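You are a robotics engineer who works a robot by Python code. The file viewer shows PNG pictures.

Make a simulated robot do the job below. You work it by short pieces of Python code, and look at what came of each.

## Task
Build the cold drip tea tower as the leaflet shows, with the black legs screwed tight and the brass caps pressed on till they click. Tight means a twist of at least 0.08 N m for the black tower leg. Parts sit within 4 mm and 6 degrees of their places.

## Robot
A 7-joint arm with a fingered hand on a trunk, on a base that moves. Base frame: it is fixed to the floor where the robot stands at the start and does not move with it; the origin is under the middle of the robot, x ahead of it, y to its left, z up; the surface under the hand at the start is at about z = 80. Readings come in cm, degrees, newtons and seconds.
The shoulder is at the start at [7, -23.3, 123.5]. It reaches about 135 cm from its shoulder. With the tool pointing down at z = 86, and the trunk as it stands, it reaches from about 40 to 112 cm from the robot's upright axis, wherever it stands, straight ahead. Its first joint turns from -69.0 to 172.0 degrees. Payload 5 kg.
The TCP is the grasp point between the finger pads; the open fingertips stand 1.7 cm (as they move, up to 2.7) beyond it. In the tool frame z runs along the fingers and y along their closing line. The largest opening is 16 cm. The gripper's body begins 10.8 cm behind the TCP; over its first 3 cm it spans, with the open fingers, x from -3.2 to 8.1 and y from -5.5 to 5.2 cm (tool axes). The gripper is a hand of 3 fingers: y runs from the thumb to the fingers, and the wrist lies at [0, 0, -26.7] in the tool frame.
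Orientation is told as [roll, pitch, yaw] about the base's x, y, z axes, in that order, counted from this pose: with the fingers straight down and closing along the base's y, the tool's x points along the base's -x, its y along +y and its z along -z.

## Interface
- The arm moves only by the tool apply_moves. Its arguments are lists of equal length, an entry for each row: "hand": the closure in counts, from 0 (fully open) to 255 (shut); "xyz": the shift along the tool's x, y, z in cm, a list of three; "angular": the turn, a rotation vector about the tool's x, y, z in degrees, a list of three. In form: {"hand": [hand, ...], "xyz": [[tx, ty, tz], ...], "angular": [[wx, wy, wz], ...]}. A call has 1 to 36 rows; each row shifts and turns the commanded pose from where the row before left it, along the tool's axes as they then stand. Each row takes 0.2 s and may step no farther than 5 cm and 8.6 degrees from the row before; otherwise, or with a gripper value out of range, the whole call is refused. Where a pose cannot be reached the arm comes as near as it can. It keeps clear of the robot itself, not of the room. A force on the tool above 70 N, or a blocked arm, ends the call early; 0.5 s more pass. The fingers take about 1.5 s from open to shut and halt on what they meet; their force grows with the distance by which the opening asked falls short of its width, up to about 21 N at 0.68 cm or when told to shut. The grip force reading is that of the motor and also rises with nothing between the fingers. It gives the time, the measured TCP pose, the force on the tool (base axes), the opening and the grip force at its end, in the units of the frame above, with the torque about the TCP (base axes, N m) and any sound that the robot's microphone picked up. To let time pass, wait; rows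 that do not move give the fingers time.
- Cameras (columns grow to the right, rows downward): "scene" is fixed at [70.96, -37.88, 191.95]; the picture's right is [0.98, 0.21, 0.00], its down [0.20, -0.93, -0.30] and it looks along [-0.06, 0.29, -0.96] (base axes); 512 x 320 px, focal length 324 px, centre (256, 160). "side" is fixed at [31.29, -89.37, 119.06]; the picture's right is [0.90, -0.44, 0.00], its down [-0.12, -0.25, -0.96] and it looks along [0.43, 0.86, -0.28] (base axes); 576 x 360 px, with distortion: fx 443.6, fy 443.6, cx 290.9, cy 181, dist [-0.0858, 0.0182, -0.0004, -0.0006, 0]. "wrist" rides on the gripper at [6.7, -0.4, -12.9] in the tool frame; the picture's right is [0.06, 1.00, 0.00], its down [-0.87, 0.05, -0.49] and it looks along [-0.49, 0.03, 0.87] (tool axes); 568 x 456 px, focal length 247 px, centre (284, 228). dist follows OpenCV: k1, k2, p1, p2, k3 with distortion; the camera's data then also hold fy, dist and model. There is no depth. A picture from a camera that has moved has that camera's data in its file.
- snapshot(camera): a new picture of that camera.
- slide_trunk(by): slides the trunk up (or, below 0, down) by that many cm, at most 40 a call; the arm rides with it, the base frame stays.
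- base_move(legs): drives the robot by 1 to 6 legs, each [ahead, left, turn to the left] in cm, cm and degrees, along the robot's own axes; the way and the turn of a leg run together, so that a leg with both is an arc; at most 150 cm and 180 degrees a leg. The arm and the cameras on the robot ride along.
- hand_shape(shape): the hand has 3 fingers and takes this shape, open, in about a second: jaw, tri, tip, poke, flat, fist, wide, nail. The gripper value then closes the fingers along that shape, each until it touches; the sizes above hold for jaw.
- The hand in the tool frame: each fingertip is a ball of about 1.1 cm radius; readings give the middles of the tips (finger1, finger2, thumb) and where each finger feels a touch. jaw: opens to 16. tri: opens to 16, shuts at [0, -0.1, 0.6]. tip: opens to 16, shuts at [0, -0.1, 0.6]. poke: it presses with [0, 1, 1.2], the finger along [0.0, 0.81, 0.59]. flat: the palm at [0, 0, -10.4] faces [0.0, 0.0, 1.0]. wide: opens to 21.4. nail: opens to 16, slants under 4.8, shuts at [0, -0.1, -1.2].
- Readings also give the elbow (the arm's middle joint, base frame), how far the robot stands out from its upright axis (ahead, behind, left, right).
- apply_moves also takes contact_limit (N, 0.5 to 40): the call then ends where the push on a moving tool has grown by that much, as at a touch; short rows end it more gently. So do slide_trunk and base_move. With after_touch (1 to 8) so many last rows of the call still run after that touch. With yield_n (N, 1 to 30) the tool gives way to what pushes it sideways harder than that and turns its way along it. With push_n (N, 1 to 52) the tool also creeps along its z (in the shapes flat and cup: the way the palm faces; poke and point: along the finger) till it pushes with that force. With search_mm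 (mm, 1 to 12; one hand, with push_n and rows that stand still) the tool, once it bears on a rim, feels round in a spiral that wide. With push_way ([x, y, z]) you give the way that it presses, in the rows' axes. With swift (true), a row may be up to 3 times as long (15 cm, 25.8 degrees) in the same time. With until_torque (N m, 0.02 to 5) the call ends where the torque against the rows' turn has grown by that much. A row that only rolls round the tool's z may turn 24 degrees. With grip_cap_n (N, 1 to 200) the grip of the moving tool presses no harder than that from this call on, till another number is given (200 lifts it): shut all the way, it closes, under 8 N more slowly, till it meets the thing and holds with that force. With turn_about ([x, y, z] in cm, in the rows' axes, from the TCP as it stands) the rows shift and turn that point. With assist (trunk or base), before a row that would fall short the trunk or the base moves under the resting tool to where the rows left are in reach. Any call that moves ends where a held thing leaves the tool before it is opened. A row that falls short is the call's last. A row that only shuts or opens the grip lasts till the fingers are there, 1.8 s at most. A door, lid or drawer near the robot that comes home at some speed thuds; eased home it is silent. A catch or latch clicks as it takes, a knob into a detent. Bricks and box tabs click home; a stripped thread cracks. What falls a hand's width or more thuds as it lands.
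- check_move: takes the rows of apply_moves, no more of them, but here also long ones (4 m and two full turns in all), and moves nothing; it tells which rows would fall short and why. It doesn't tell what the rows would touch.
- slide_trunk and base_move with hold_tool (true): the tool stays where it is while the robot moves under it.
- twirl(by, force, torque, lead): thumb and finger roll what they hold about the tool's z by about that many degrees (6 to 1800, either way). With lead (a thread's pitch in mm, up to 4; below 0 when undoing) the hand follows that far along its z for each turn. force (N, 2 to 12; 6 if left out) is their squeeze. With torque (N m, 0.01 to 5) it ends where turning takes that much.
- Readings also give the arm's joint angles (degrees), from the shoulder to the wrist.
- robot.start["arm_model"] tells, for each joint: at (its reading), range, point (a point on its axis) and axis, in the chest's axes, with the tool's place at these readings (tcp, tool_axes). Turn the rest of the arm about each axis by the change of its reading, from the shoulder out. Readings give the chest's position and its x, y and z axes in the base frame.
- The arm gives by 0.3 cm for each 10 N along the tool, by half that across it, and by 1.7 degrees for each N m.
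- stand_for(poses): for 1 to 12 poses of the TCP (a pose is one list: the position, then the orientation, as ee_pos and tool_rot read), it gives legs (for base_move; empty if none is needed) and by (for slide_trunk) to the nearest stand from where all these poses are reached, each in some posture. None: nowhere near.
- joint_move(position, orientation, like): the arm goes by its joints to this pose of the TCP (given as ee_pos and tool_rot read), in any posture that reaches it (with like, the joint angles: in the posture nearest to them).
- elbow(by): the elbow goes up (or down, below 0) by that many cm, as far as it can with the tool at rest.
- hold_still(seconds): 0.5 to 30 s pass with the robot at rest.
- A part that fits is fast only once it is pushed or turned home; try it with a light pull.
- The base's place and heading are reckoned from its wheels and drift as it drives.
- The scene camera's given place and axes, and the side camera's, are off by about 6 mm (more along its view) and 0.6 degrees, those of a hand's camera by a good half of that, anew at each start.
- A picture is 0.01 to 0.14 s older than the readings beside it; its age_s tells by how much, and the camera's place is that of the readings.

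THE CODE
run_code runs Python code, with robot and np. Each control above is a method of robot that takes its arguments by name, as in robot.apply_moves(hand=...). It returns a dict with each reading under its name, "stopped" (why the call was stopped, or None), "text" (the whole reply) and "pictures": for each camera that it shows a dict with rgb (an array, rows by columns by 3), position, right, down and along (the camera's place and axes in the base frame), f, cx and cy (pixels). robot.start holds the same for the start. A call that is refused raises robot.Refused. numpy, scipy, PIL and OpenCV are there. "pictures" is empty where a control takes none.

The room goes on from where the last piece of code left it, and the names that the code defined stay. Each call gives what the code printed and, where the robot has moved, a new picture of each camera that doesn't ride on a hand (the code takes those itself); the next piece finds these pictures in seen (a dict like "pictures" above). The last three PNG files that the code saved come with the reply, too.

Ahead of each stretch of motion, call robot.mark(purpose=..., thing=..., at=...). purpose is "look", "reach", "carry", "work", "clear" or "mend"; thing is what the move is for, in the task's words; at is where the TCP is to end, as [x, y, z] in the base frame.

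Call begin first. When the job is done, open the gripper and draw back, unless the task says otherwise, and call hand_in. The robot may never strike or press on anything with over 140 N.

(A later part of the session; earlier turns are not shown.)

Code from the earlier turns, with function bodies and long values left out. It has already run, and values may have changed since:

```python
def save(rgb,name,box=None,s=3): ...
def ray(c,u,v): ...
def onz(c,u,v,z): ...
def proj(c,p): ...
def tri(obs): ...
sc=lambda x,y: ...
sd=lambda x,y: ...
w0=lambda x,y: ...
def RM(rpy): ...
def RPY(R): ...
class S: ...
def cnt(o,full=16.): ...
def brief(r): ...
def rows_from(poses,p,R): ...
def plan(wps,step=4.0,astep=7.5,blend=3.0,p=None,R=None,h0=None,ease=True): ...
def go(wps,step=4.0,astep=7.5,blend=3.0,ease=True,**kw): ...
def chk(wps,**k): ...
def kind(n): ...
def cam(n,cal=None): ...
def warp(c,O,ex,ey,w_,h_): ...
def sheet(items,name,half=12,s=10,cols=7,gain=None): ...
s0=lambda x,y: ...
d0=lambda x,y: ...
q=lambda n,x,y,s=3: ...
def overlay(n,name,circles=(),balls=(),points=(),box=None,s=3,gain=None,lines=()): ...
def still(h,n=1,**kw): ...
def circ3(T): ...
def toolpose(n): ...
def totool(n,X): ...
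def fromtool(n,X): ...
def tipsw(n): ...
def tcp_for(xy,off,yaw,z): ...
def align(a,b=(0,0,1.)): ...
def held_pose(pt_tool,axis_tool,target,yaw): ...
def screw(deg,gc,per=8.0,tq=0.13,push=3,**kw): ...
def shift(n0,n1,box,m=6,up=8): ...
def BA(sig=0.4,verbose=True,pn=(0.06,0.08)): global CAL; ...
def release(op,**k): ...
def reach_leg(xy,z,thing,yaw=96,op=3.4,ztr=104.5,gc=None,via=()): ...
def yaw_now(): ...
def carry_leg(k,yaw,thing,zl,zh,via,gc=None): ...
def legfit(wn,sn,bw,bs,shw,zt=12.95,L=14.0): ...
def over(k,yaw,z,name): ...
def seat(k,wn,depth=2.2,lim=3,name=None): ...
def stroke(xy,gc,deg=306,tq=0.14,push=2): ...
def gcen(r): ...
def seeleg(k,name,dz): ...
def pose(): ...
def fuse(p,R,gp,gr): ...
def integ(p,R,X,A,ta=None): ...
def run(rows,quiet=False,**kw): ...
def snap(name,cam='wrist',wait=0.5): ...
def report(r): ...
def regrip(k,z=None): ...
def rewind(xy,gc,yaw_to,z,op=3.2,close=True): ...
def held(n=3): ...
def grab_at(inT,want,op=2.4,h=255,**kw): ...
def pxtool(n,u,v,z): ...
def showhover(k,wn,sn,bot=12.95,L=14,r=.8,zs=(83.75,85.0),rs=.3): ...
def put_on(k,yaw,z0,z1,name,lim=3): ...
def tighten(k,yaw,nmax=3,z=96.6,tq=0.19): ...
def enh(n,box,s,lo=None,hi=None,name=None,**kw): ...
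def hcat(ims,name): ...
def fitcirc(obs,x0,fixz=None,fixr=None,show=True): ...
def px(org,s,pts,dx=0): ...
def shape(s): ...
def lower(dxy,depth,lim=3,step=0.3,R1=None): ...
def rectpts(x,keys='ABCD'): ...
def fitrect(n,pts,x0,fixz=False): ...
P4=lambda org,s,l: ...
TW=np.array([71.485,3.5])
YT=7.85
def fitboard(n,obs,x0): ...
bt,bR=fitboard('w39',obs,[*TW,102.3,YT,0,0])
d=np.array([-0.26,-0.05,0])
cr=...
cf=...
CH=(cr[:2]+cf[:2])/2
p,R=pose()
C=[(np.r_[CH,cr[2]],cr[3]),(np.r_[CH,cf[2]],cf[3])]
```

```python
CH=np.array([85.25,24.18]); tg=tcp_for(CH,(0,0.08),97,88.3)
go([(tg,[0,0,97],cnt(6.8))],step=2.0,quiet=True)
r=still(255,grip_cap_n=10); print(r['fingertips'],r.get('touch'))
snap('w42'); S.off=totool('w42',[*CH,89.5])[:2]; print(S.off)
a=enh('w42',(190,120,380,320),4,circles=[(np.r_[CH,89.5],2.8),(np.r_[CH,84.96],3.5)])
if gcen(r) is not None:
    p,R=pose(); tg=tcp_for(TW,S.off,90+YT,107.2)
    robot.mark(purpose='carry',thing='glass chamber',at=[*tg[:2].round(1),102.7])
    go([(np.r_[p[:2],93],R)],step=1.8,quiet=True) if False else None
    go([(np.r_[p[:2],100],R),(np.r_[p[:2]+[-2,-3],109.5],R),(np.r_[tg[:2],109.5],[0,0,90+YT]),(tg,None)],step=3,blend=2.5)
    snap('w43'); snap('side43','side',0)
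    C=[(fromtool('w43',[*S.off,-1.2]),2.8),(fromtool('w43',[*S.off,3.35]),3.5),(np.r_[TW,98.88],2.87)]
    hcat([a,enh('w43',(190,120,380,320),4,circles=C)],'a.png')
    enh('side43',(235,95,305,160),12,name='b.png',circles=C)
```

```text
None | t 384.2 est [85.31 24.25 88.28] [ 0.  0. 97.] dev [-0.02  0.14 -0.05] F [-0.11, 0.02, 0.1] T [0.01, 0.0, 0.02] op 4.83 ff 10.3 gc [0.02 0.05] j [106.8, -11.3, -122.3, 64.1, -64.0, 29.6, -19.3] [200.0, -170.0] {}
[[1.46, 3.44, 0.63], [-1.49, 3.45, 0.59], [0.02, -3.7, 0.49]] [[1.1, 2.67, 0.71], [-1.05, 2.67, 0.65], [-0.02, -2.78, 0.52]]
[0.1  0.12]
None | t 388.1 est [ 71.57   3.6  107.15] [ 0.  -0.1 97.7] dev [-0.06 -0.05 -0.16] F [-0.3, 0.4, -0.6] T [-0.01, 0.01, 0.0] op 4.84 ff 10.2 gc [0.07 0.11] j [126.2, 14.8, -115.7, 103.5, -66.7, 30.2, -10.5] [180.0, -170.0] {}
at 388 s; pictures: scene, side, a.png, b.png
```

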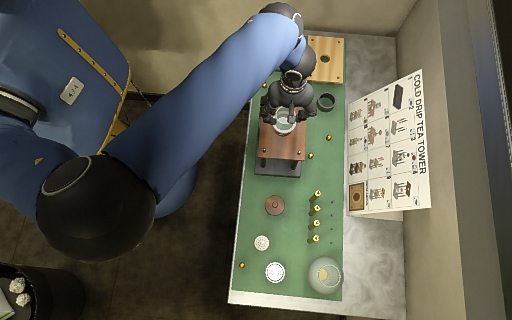

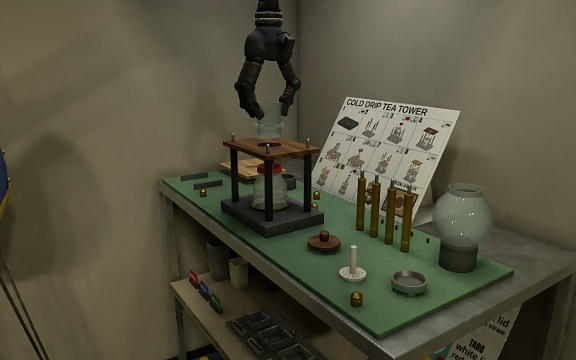

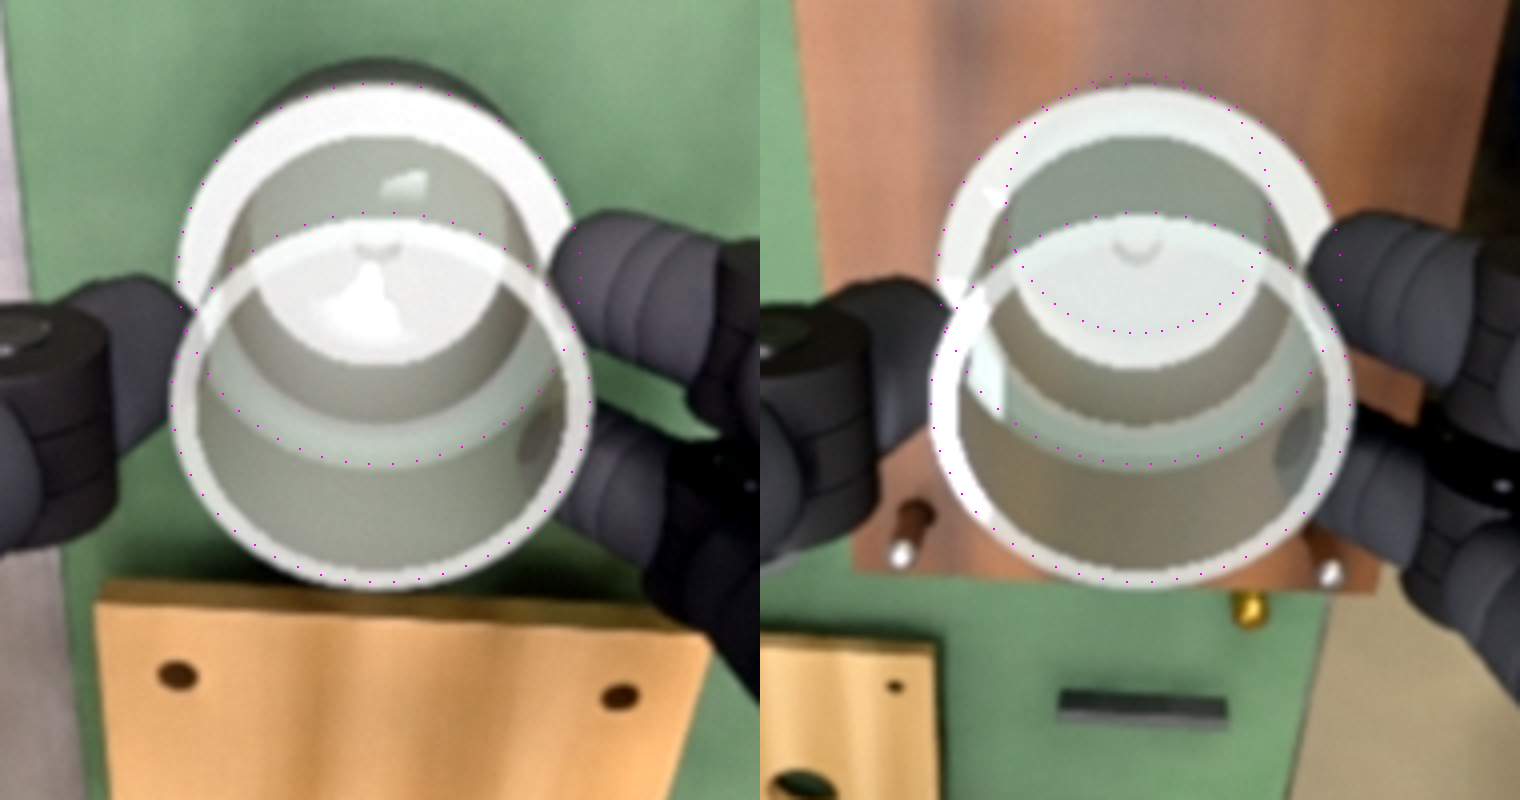

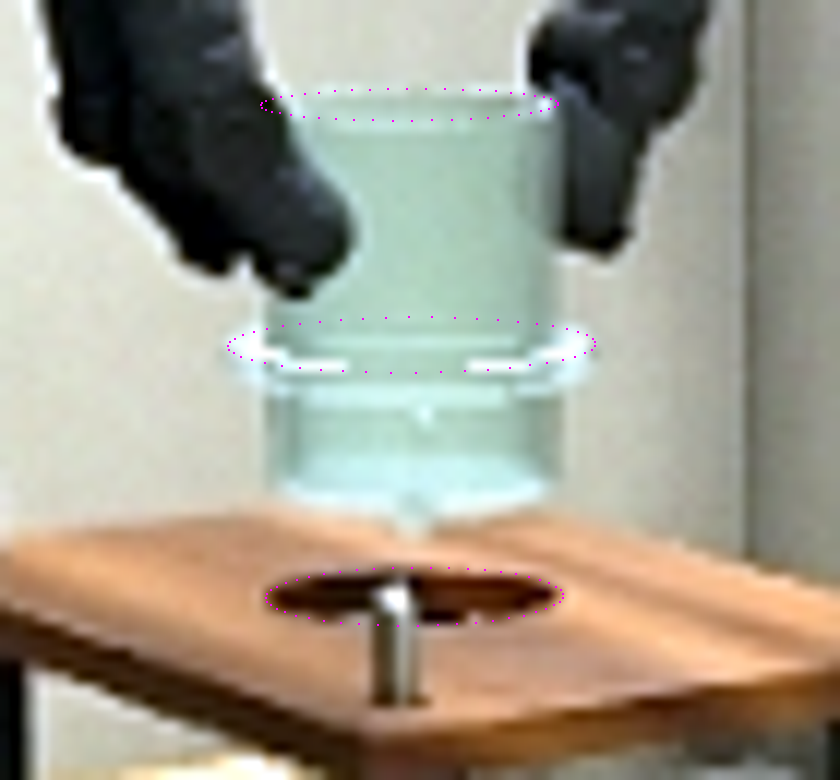

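```python
p,R=pose(); O=(190,120)
a=fitcirc({'w43':px(O,4,[(928,400),(1357,405),(1140,590),(1140,213),(990,535),(1290,540)],760)},[*TW,p[2]+1.2,2.85],fixz=p[2]+1.2)
b=fitcirc({'w43':px(O,4,[(936,280),(1140,85),(1333,215),(990,150),(1280,140)],760)},[*TW,p[2]-3.35,3.5],fixz=p[2]-3.35)
c=fitcirc({'w43':px(O,4,[(1137,368),(1015,265),(1260,265),(1050,330),(1225,333)],760)},[*TW,p[2]-5.7,2.5],fixz=p[2]-5.7)
for k,(u,v) in {'B':(901,554),'A':(1331,574)}.items(): print(k,onz(cam('w43'),190+(u-760)/4,120+v/4,100.7),rectpts([*TW,100.7,YT],k))
overlay('w43','a.png',circles=[(p_,.4) for p_ in rectpts([*TW,100.7,YT])],box=(170,0,400,140),s=5)
```

```text
[ 71.43   3.53 108.33   2.88] res [ 0.1 -0.1 -0.2 -0.  -0.   0.2]
[ 71.45   3.55 103.78   3.55] res [ 0.1  0.3  0.1 -0.2 -0.3]
[ 71.47   3.61 101.43   2.42] res [ 0.2  0.2 -0.1 -0.3  0. ]
B [ 75.54  12.33 100.7 ] [[ 75.54  12.14 100.7 ]]
A [ 65.2   10.88 100.7 ] [[ 65.24  10.71 100.7 ]]
at 388 s; pictures: a.png
```

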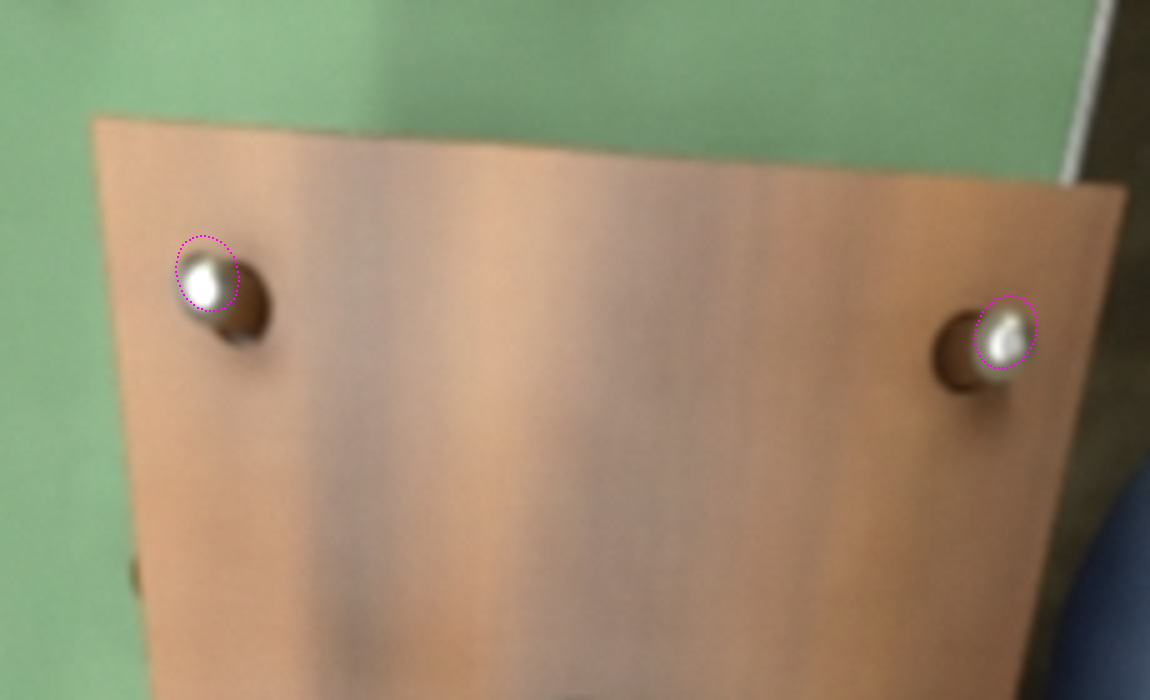

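```python
p,R=pose(); d=np.array([0.01,0.08,0])
r=go([(p+d+[0,0,-1.6],R)],step=0.9,ease=False,quiet=True)
r=lower([0,0],3.1,lim=3.5)
snap('w44'); snap('side44','side',0); print(pose()[0])
C=[(fromtool('w44',[*S.off,-1.2]),2.85),(fromtool('w44',[*S.off,3.95]),3.5),(np.r_[TW,98.88],2.87)]
enh('side44',(235,110,305,175),10,name='a.png',circles=C)
```

```text
stopped in row 11: the force on the tool changed by as much as was asked; the commanded pose now lies on the row's line, as far along as the tool got | t 391.9 est [ 71.57   3.58 102.67] [ 0.1 -0.1 97.6] dev [-0.01 -0.08  0.26] F [0.0, 0.8, 0.2] T [0.0, -0.04, 0.02] op 4.84 ff 10.1 gc [0.06 0.12] j [123.4, 14.6, -116.8, 104.5, -64.9, 26.7, -9.2] [180.0, -170.0] {}
[ 71.56   3.57 102.67]
at 392 s; pictures: scene, side, a.png
```

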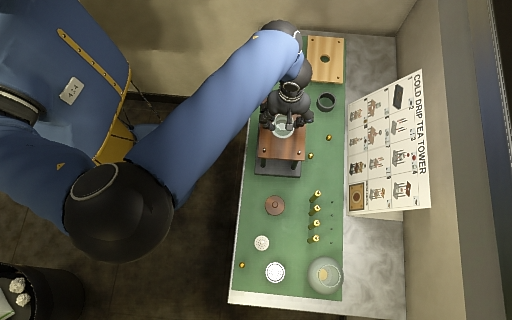

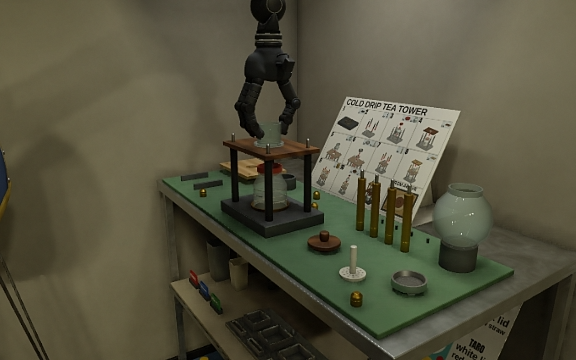

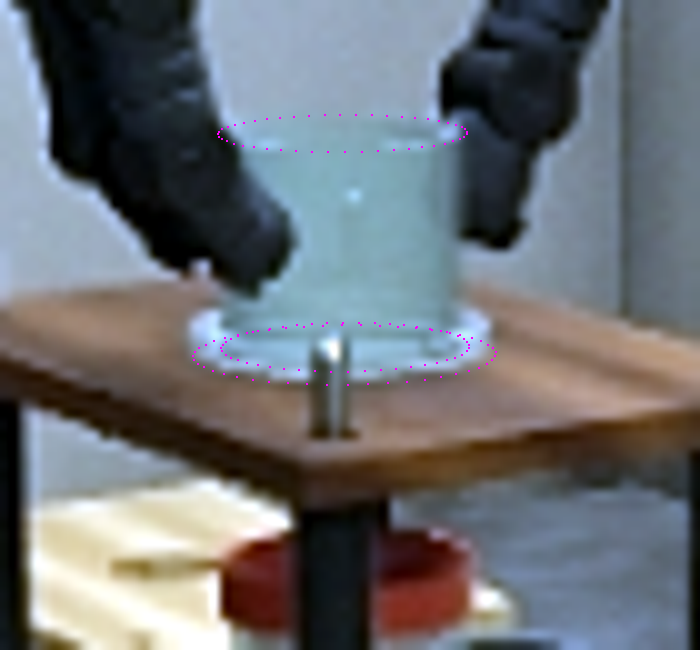

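```python
hcat([enh('side44',(333,238,373,288),14),enh('side44',(385,262,435,302),14),enh('w3',(455,0,545,58),6)],'a.png')
hcat([enh('scene0',(248,228,276,256),14),enh('scene0',(260,258,290,288),14),overlay('w32',None,box=(0,0,300,200),s=3)],'b.png')
```

```text
at 392 s; pictures: a.png, b.png
```

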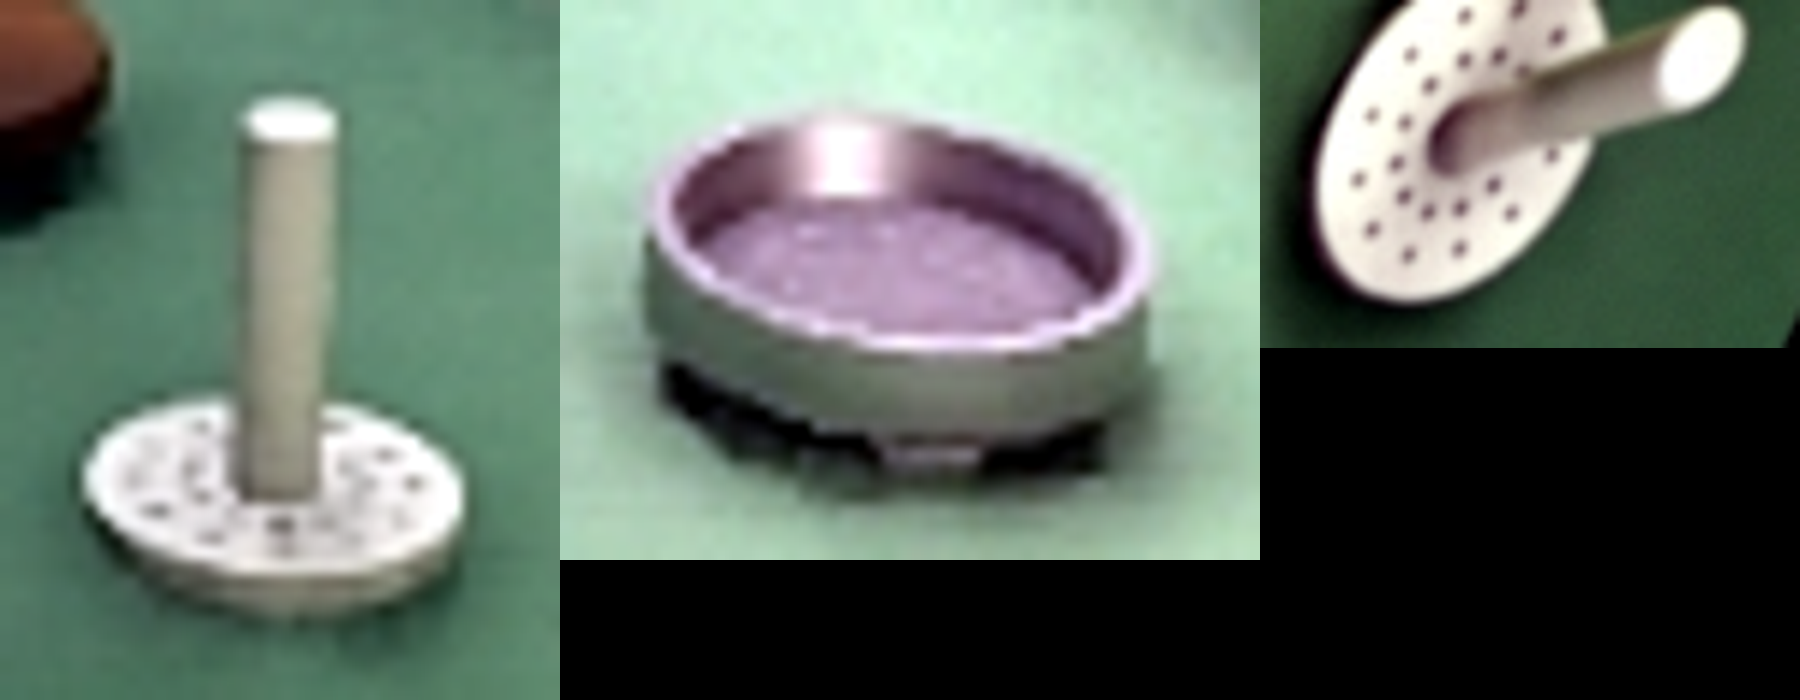

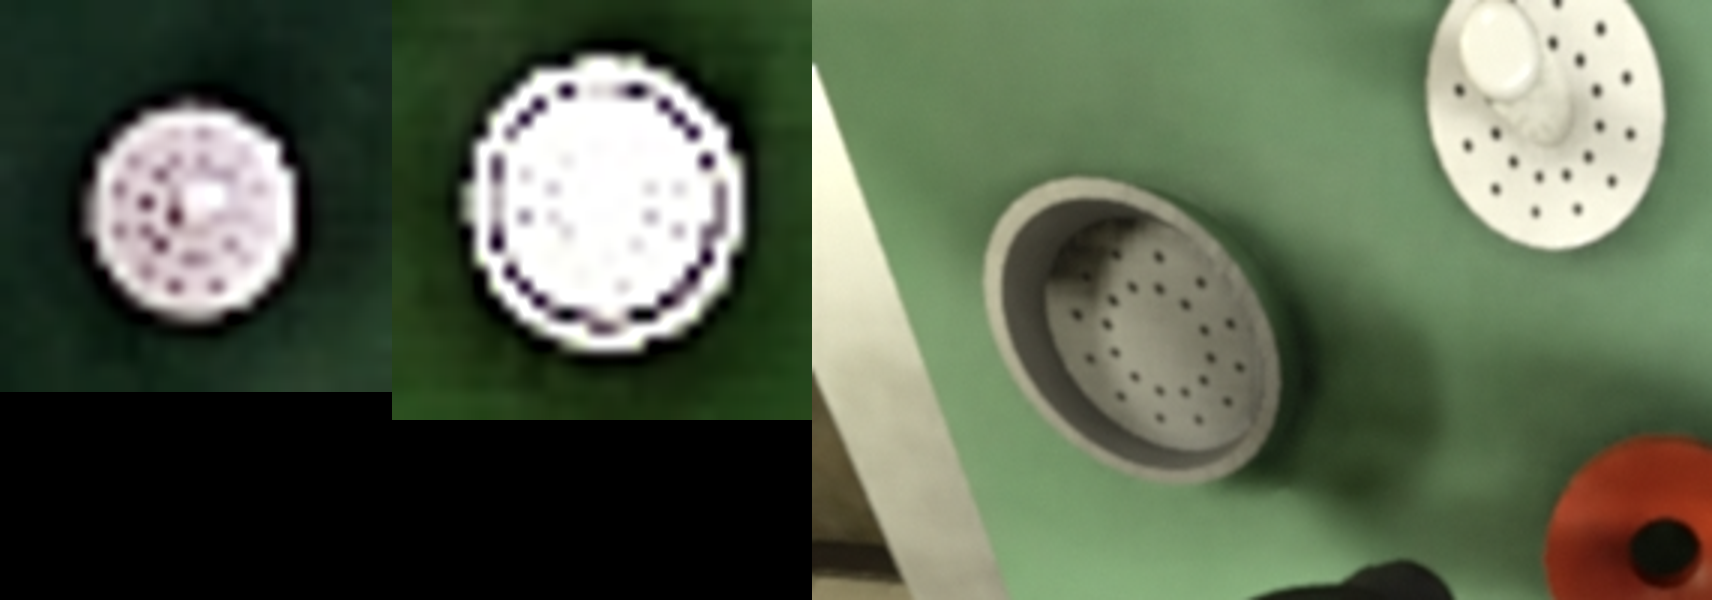

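```python
fd=fitcirc({'side44':px((333,238),14,[(85,475),(465,492),(290,578)]),'w3':px((455,0),6,[(1315,185),(1410,302),(1530,255),(1360,35)],1260),'w32':px((0,0),3,[(1426,95),(1552,250),(1665,115),(1470,210),(1630,205)],812)},[72.4,-30.4,81.6,2.3])
fs=fitcirc({'side44':px((333,238),14,[(243,120),(338,122),(290,98),(290,143)]),'w3':px((455,0),6,[(1657,75),(1747,35),(1720,6),(1685,110)],1260),'w32':px((0,0),3,[(1460,45),(1539,55),(1505,99)],812)},[72.4,-30.4,86.9,.55])
sv=fitcirc({'side44':px((385,262),14,[(648,208),(1155,255),(850,110),(960,352)],560),'w32':px((0,0),3,[(983,275),(1085,177),(1281,385),(1180,485),(1050,420),(1220,255)],812),'scene0':px((260,258),14,[(466,203),(748,203),(606,53),(606,353)],392)},[78.3,-38.4,83,3])
```

```text
[ 72.42 -30.43  81.77   2.43] res [-0.8  0.5  0.2 -0.3 -0.3  1.7  2.2 -0.6  0.2  0.7  0.  -1.3]
[ 72.41 -30.4   86.87   0.59] res [-0.3  0.6 -0.1  0.6 -0.1  0.4  0.6 -0.4 -1.2  0.2  0.1]
[ 78.48 -38.47  82.99   3.04] res [-0.7  0.1  0.  -0.2  0.2  0.3  0.6 -0.  -1.1 -2.   0.   0.8  0.5  0.5]
at 392 s; pictures: none, as the robot has not moved
```

```python
FI=np.array([72.41,-30.42]); yw=90+YT
p,R=pose(); robot.mark(purpose='clear',thing='glass chamber',at=[p[0],p[1],107.5])
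release(7.2)
tg=tcp_for(FI,(0.75,0.0),yw,86.85)
robot.mark(purpose='reach',thing='white filter',at=tg.round(1).tolist())
go([(np.r_[p[:2],108],R,cnt(7.2)),(np.array([72,-16,107.5]),[0,0,yw],cnt(4)),(np.r_[tg[:2],96],None,cnt(2.6)),(tg+[0,0,2.6],None,cnt(2.6))],step=3.6,blend=2.5)
snap('w45'); print(S.last['fingertips'],totool('w45',[*FI,86.87]))
enh('w45',(220,110,350,260),6,name='a.png',circles=[(np.r_[FI,86.87],.55),(np.r_[FI,81.6],2.3)])
```

```text
None | t 396.6 est [ 72.34 -29.68  89.43] [-0.1 -0.  97.9] dev [ 0.11 -0.   -0.08] F [-0.6, -0.3, -0.2] T [-0.02, 0.01, 0.0] op 2.6 ff 0.1 gc None j [116.5, 44.0, -125.9, 110.5, -67.9, 11.5, -35.2] [210.0, -140.0] {}
[[1.51, 2.31, 0.69], [-1.56, 2.3, 0.62], [0.07, -2.43, 0.45]] [0.76 0.04 2.52]
at 397 s; pictures: scene, side, a.png
```

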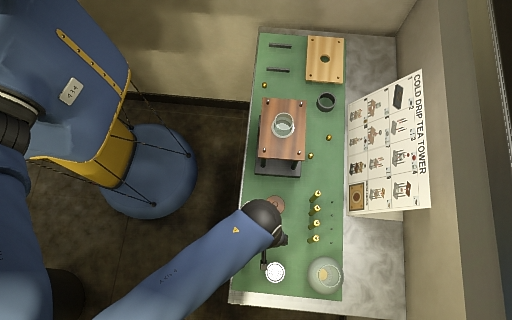

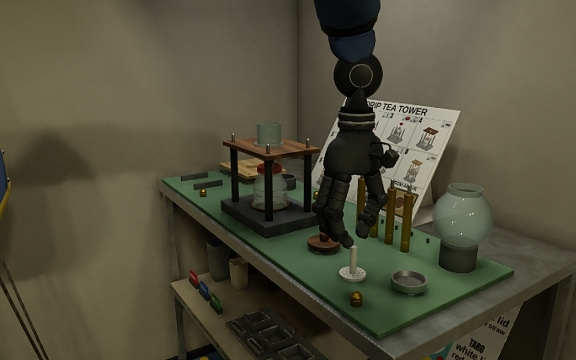

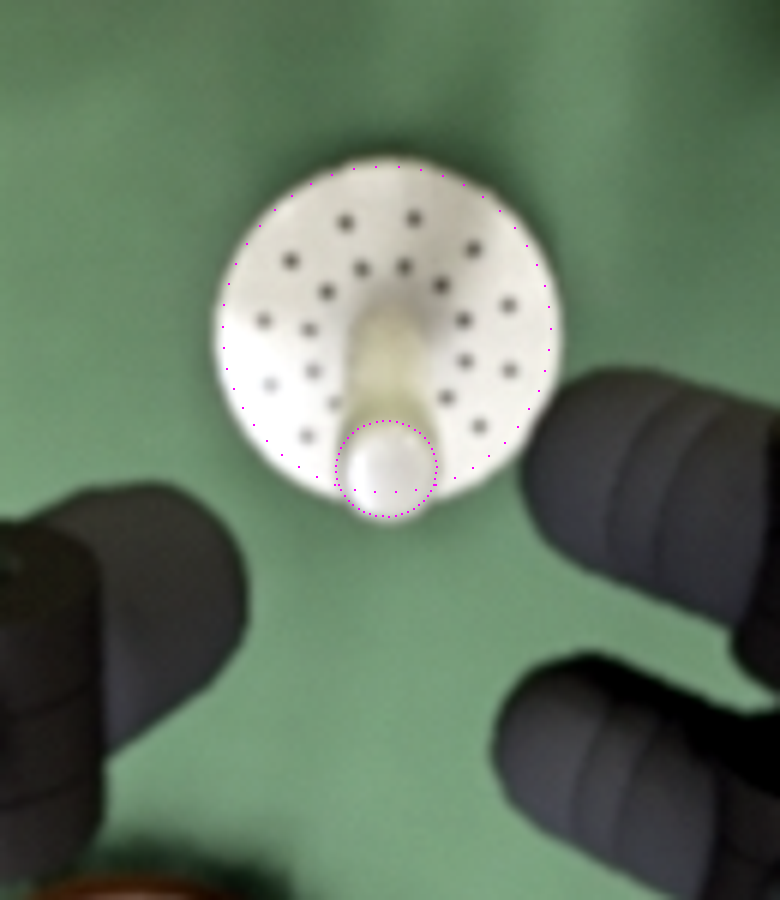

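```python
FI=np.array([72.39,-30.39]); tg=tcp_for(FI,(0.75,0.0),yw,86.9)
go([(tg,[0,0,yw],cnt(1.8))],step=1.3,quiet=True)
r=still(255,grip_cap_n=5); print(r['fingertips'],r.get('touch'))
snap('w46'); print(totool('w46',[*FI,86.87]))
enh('w46',(220,110,350,260),6,name='a.png',circles=[(np.r_[FI,86.87],.6),(np.r_[FI,81.6],2.42)])
```

```text
None | t 398.9 est [ 72.32 -29.63  86.88] [-0.1 -0.  97.9] dev [ 0.09  0.04 -0.03] F [-0.08, 0.45, 0.02] T [0.0, 0.01, 0.0] op 0.1 ff 5.0 gc None j [114.5, 43.9, -126.1, 110.2, -66.7, 9.7, -35.2] [210.0, -140.0] {}
[[1.51, 1.41, 0.72], [-1.53, 0.88, 0.67], [-0.04, -1.33, 0.51]] [[1.02, 0.76, 0.7], None, [0.34, -0.34, 0.51]]
[0.76 0.08 0.02]
at 399 s; pictures: scene, side, a.png
```

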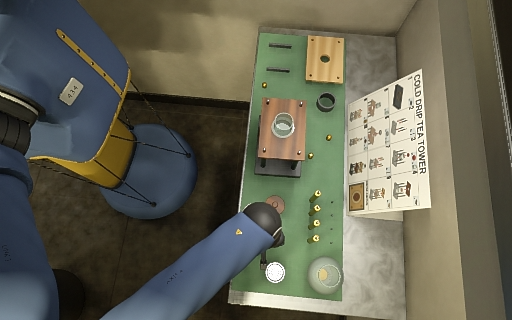

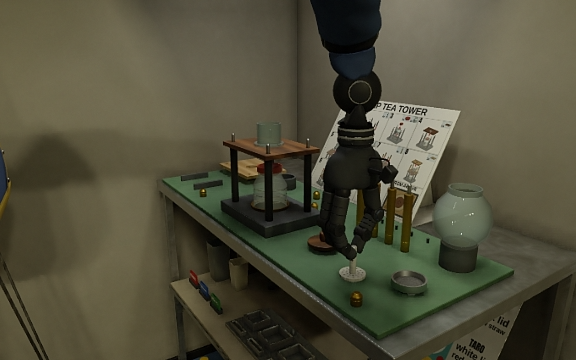

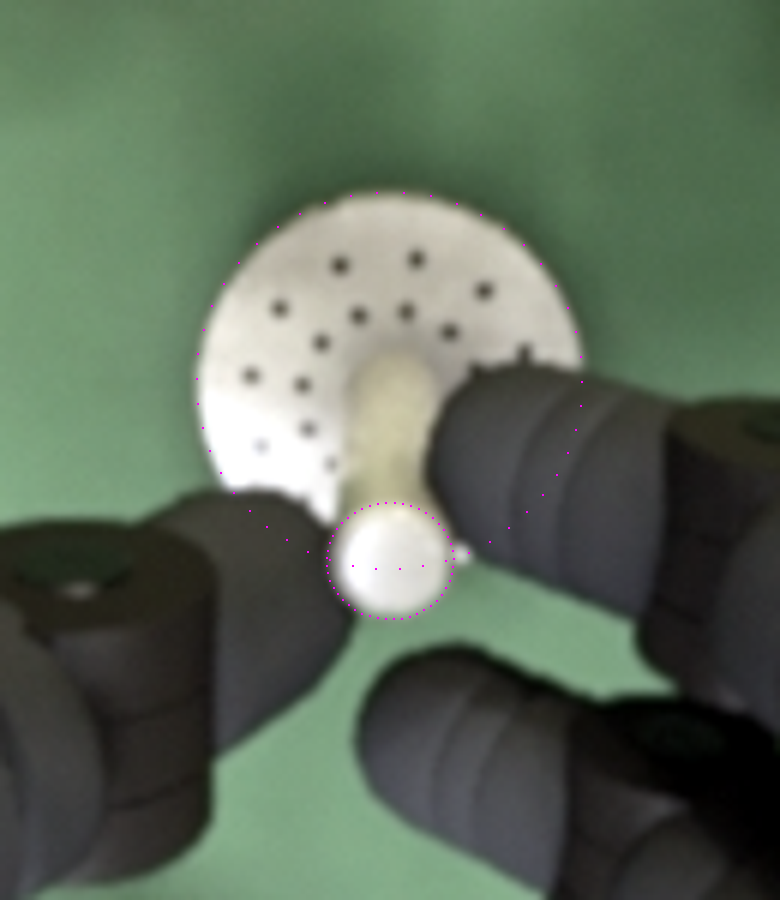

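```python
S.off=np.array([0.75,0.12]); p,R=pose(); tg=tcp_for(TW,S.off,yw,110.2)
robot.mark(purpose='carry',thing='white filter',at=[*tg[:2].round(1),105.5])
r=go([(np.r_[p[:2],99],R),(np.array([72,-15,111.6]),R),(np.r_[tg[:2],111.6],[0,0,yw]),(tg,None)],step=3,blend=3); print(r['fingertips'],r.get('touch'))
snap('w47'); snap('side47','side',0)
C=[(fromtool('w47',[*S.off,0]),.57),(fromtool('w47',[*S.off,5.28]),2.42),(np.r_[TW,103.87],2.5),(np.r_[TW,103.87],2.85)]
hcat([enh('w47',(220,100,350,250),6,circles=C),enh('side47',(245,85,295,160),12,circles=C)],'a.png')
```

```text
None | t 403.4 est [ 71.5    4.21 110.19] [-0.1 -0.  97.9] dev [-0.01 -0.16 -0.03] F [0.3, 0.2, -0.6] T [-0.02, 0.01, -0.01] op 0.09 ff 4.9 gc None j [128.3, 14.2, -114.8, 102.3, -67.9, 32.8, -11.6] [180.0, -170.0] {}
[[1.51, 1.41, 0.72], [-1.49, 0.65, 0.58], [-0.04, -1.12, 0.53]] [[1.12, 0.6, 0.64], None, [0.45, -0.41, 0.6]]
at 403 s; pictures: scene, side, a.png
```

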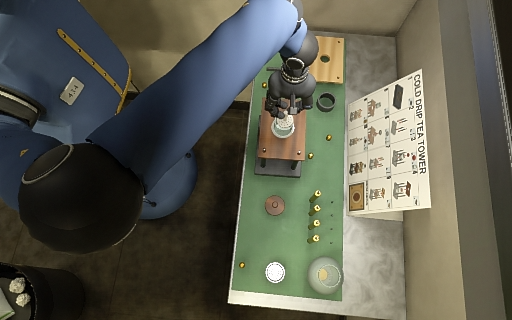

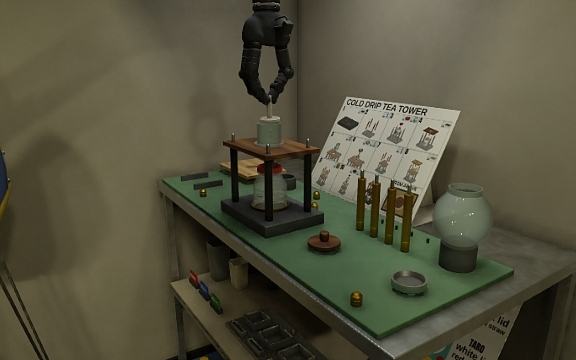

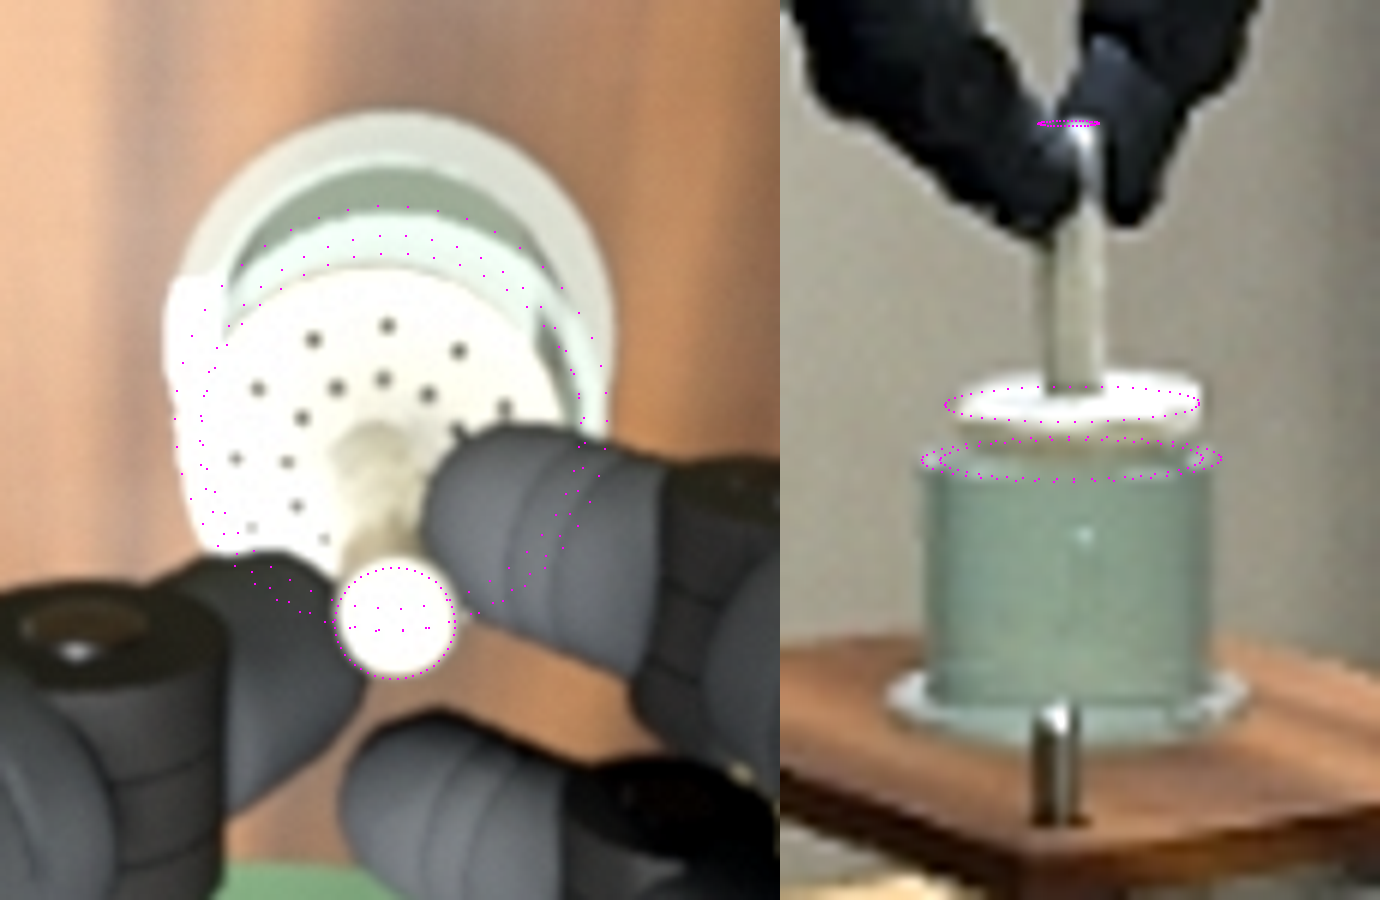

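```python
p,R=pose(); O=(220,100)
d1=fitcirc({'w47':px(O,6,[(384,379),(287,462),(297,505),(428,394),(337,387),(302,417),(457,430),(324,539)])},[*TW,p[2]-5.28,1.1],fixz=p[2]-5.28)
d0_=fitcirc({'w46':px((220,110),6,[(406,312),(358,315),(321,343),(302,384),(308,428),(331,464),(450,332),(476,370)])},[*FI,81.6,1.1],fixz=81.6)
ch=fitcirc({'w47':px(O,6,[(390,108),(163,335),(616,335),(230,178),(552,178)])},[*TW,99.35,3.5],fixz=99.35)
top=pxtool('w47',220+396/6,100+620/6,p[2]); disc=totool('w47',d1[:3]); print(top,disc,totool('w46',d0_[:3]))
S.bot=disc+(disc-top)*0.5/5.28; S.ax=disc-top; print('tilt',np.degrees(np.arctan(np.hypot(*S.ax[:2])/S.ax[2])))
```

```text
[ 71.64   3.67 104.93   1.14] res [ 0.  -0.1 -0.2  0.1  0.1 -0.  -0.2  0.2]
[ 72.35 -30.3   81.6    1.13] res [-0.1  0.2 -0.   0.  -0.2  0.2 -0.   0. ]
[71.48  3.57 99.35  3.59] res [ 0.2  0.1 -0.  -0.2 -0. ]
[ 0.8   0.13 -0.  ] [ 0.55 -0.07  5.28] [0.67 0.11 5.29]
tilt 3.4303048059041674
at 403 s; pictures: none, as the robot has not moved
```

```python
p1,R1=held_pose(S.bot,S.ax,[71.48,3.57,104.25],yw)
tips=np.array(S.last['fingertips'])@R1.T; zlow=tips[:,2].min()-1.05; zt=103.87+0.12-zlow; print(p1,zt)
go([(p1,R1)],step=.5,astep=1.8,ease=False,quiet=True)
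r=go([(np.r_[p1[:2],zt],R1)],step=0.45,ease=False,contact_limit=2); print(r['fingertips'],r.get('touch'))
snap('w48'); snap('side48','side',0)
C=[(fromtool('w48',top),.57),(fromtool('w48',disc),2.42),(np.r_[TW,103.87],2.85)]
hcat([enh('w48',(210,120,360,270),5,circles=C),enh('side48',(245,95,295,160),12,circles=C)],'a.png')
```

```text
[ 71.5    4.37 110.  ] 105.66470733096112
stopped in row 10: the force on the tool changed by as much as was asked; the commanded pose now lies on the row's line, as far along as the tool got | t 406.8 est [ 71.47   4.36 105.72] [ 2.2  2.7 97.9] dev [-0.09 -0.03  0.06] F [-0.3, 0.5, 0.3] T [0.03, 0.03, 0.01] op 0.08 ff 4.4 gc [-0.49  1.04] j [125.4, 11.5, -116.4, 101.0, -68.9, 31.8, -11.9] [180.0, -170.0] {}
[[1.51, 1.41, 0.72], [-1.53, 0.7, 0.41], [-0.04, -1.12, 0.53]] [[1.08, 0.56, 0.63], [-2.0, 0.4, 1.57], [0.38, -0.35, 0.61]]
at 407 s; pictures: scene, side, a.png
```

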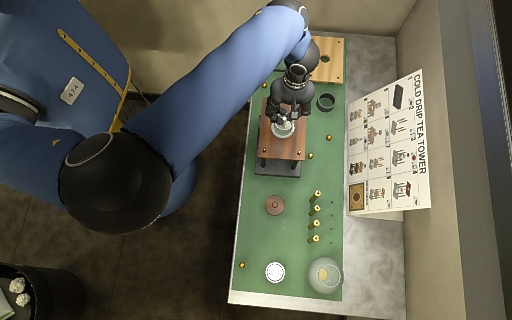

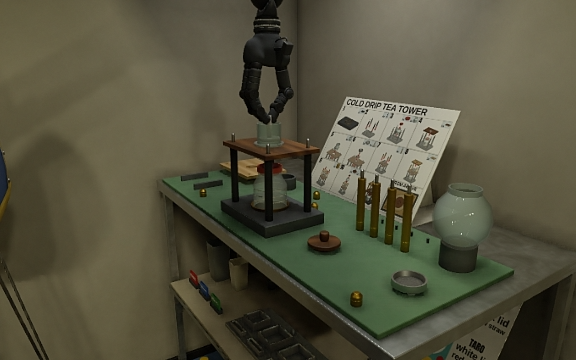

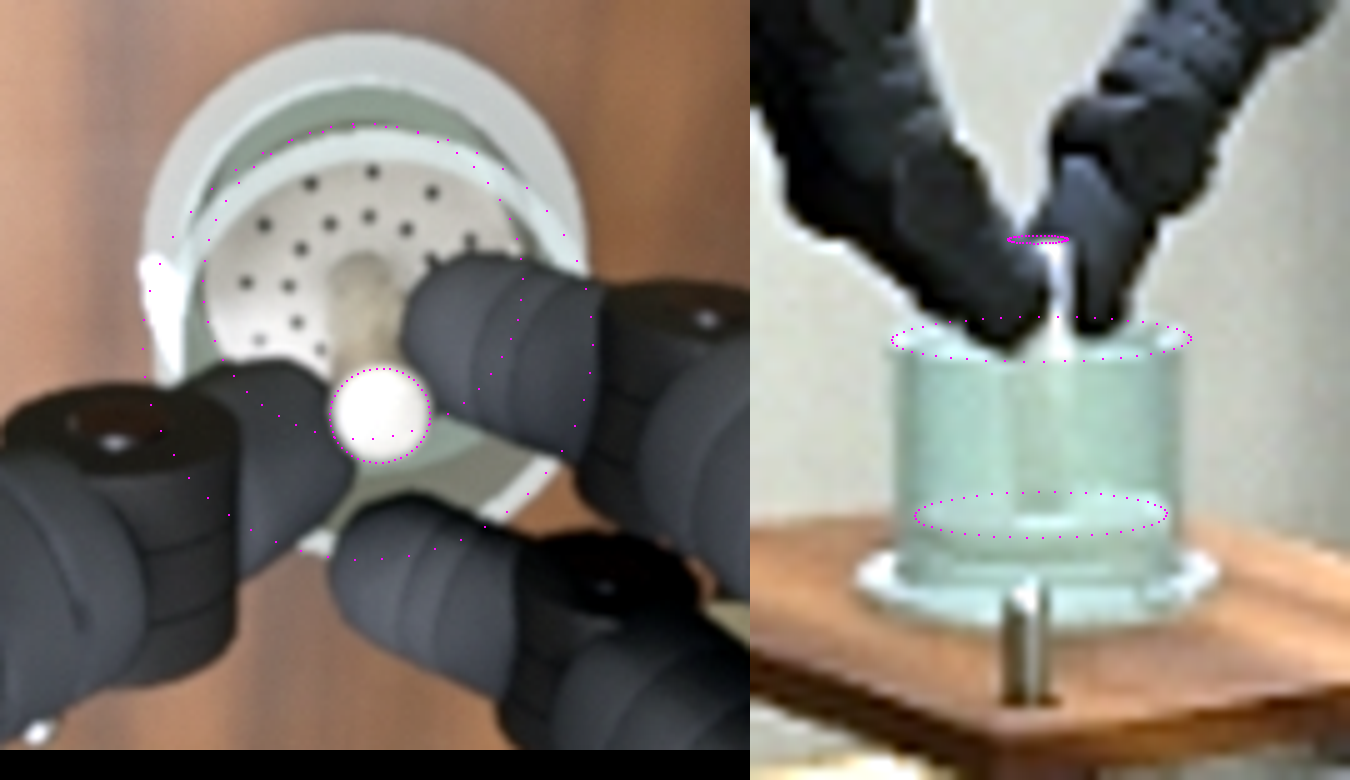

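```python
p,R=pose(); robot.mark(purpose='clear',thing='white filter',at=[p[0],p[1],109])
run(dict(hand=[255,cnt(1.6)],xyz=[[0,0,-0.12],[0,0,0]],angular=[[0,0,0]]*2))
print(S.last['text'].splitlines()[-1])
go([(np.r_[p[:2],108],R,cnt(3)),(np.array([71.6,2.5,109.5]),[0,0,yw],cnt(6))],step=2,blend=1)
snap('w49'); snap('side49','side',0)
C=[(np.r_[TW,102.8],.57),(np.r_[TW,97.5],2.42),(np.r_[TW,103.87],2.85)]
hcat([enh('w49',(210,120,360,290),5,circles=C),enh('side49',(245,105,295,170),12,circles=C)],'a.png')
```

```text
None | t 408.2 est [ 71.44   4.3  105.9 ] [ 2.1  2.8 98. ] dev [-0.04 -0.09  0.19] F [-0.1, -0.5, 0.7] T [0.02, 0.03, 0.01] op 1.68 ff 0.0 gc None j [125.5, 11.5, -116.4, 101.0, -69.0, 31.9, -11.9] [180.0, -170.0] {}
chest axes: [[1.0, 0.0, -0.0045], [0.0, 1.0, 0.002], [0.0045, -0.002, 1.0]]
None | t 409.5 est [ 71.63   2.5  109.5 ] [-0.1  0.  97.8] dev [0.1  0.01 0.01] F [0.1, 0.2, 0.7] T [0.04, -0.01, 0.02] op 5.79 ff 0.1 gc None j [127.5, 15.6, -114.7, 103.0, -68.7, 31.6, -12.2] [180.0, -170.0] {}
at 409 s; pictures: scene, side, a.png
```

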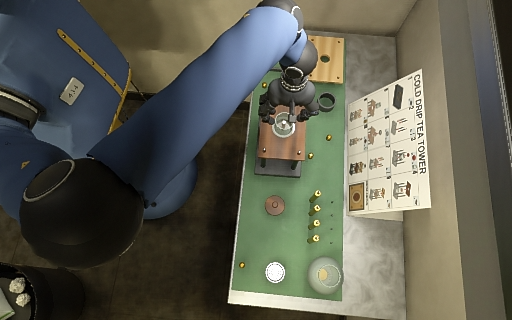

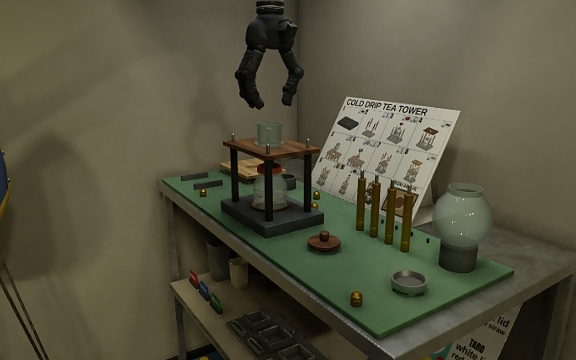

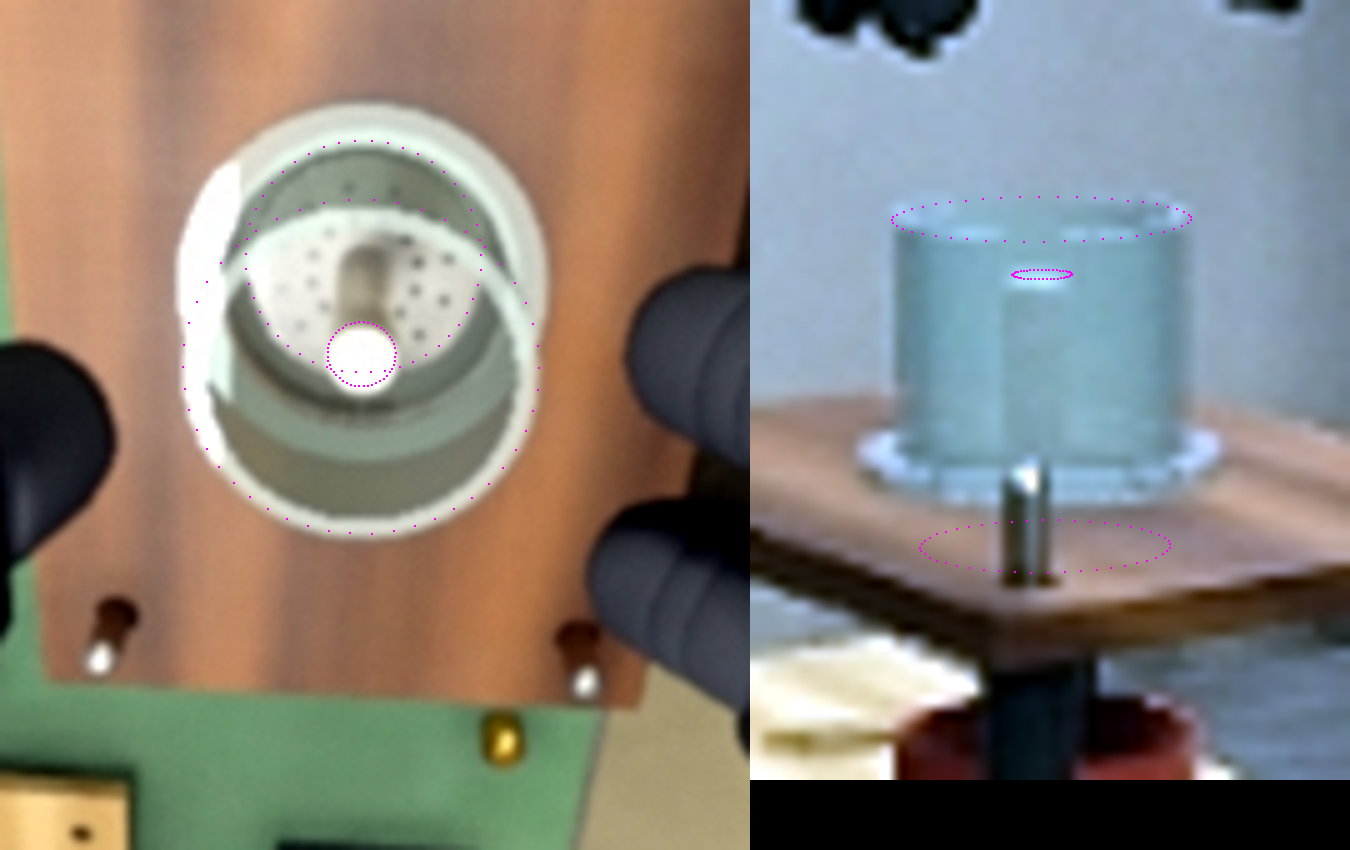

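```python
SV=np.array([78.45,-38.45])
robot.mark(purpose='reach',thing='sieve',at=[*SV,83.05])
go([(np.array([74,-18,108]),[0,0,75],cnt(8)),(np.r_[SV,97],[0,0,55],cnt(8)),(np.r_[SV,87.5],None,None)],step=3.8,blend=4)
snap('w50')
enh('w50',(200,110,370,270),5,name='a.png',circles=[(np.r_[SV,83.0],3.0)])
```

```text
None | t 413.1 est [ 78.44 -38.44  87.49] [ 0.   0.  54.9] dev [-0.03  0.05 -0.04] F [-0.8, 0.6, 0.4] T [-0.01, 0.0, 0.04] op 7.9 ff 0.0 gc None j [114.8, 46.1, -128.5, 99.2, -67.7, 13.3, -4.8] [180.0, -170.0] {}
at 413 s; pictures: scene, side, a.png
```

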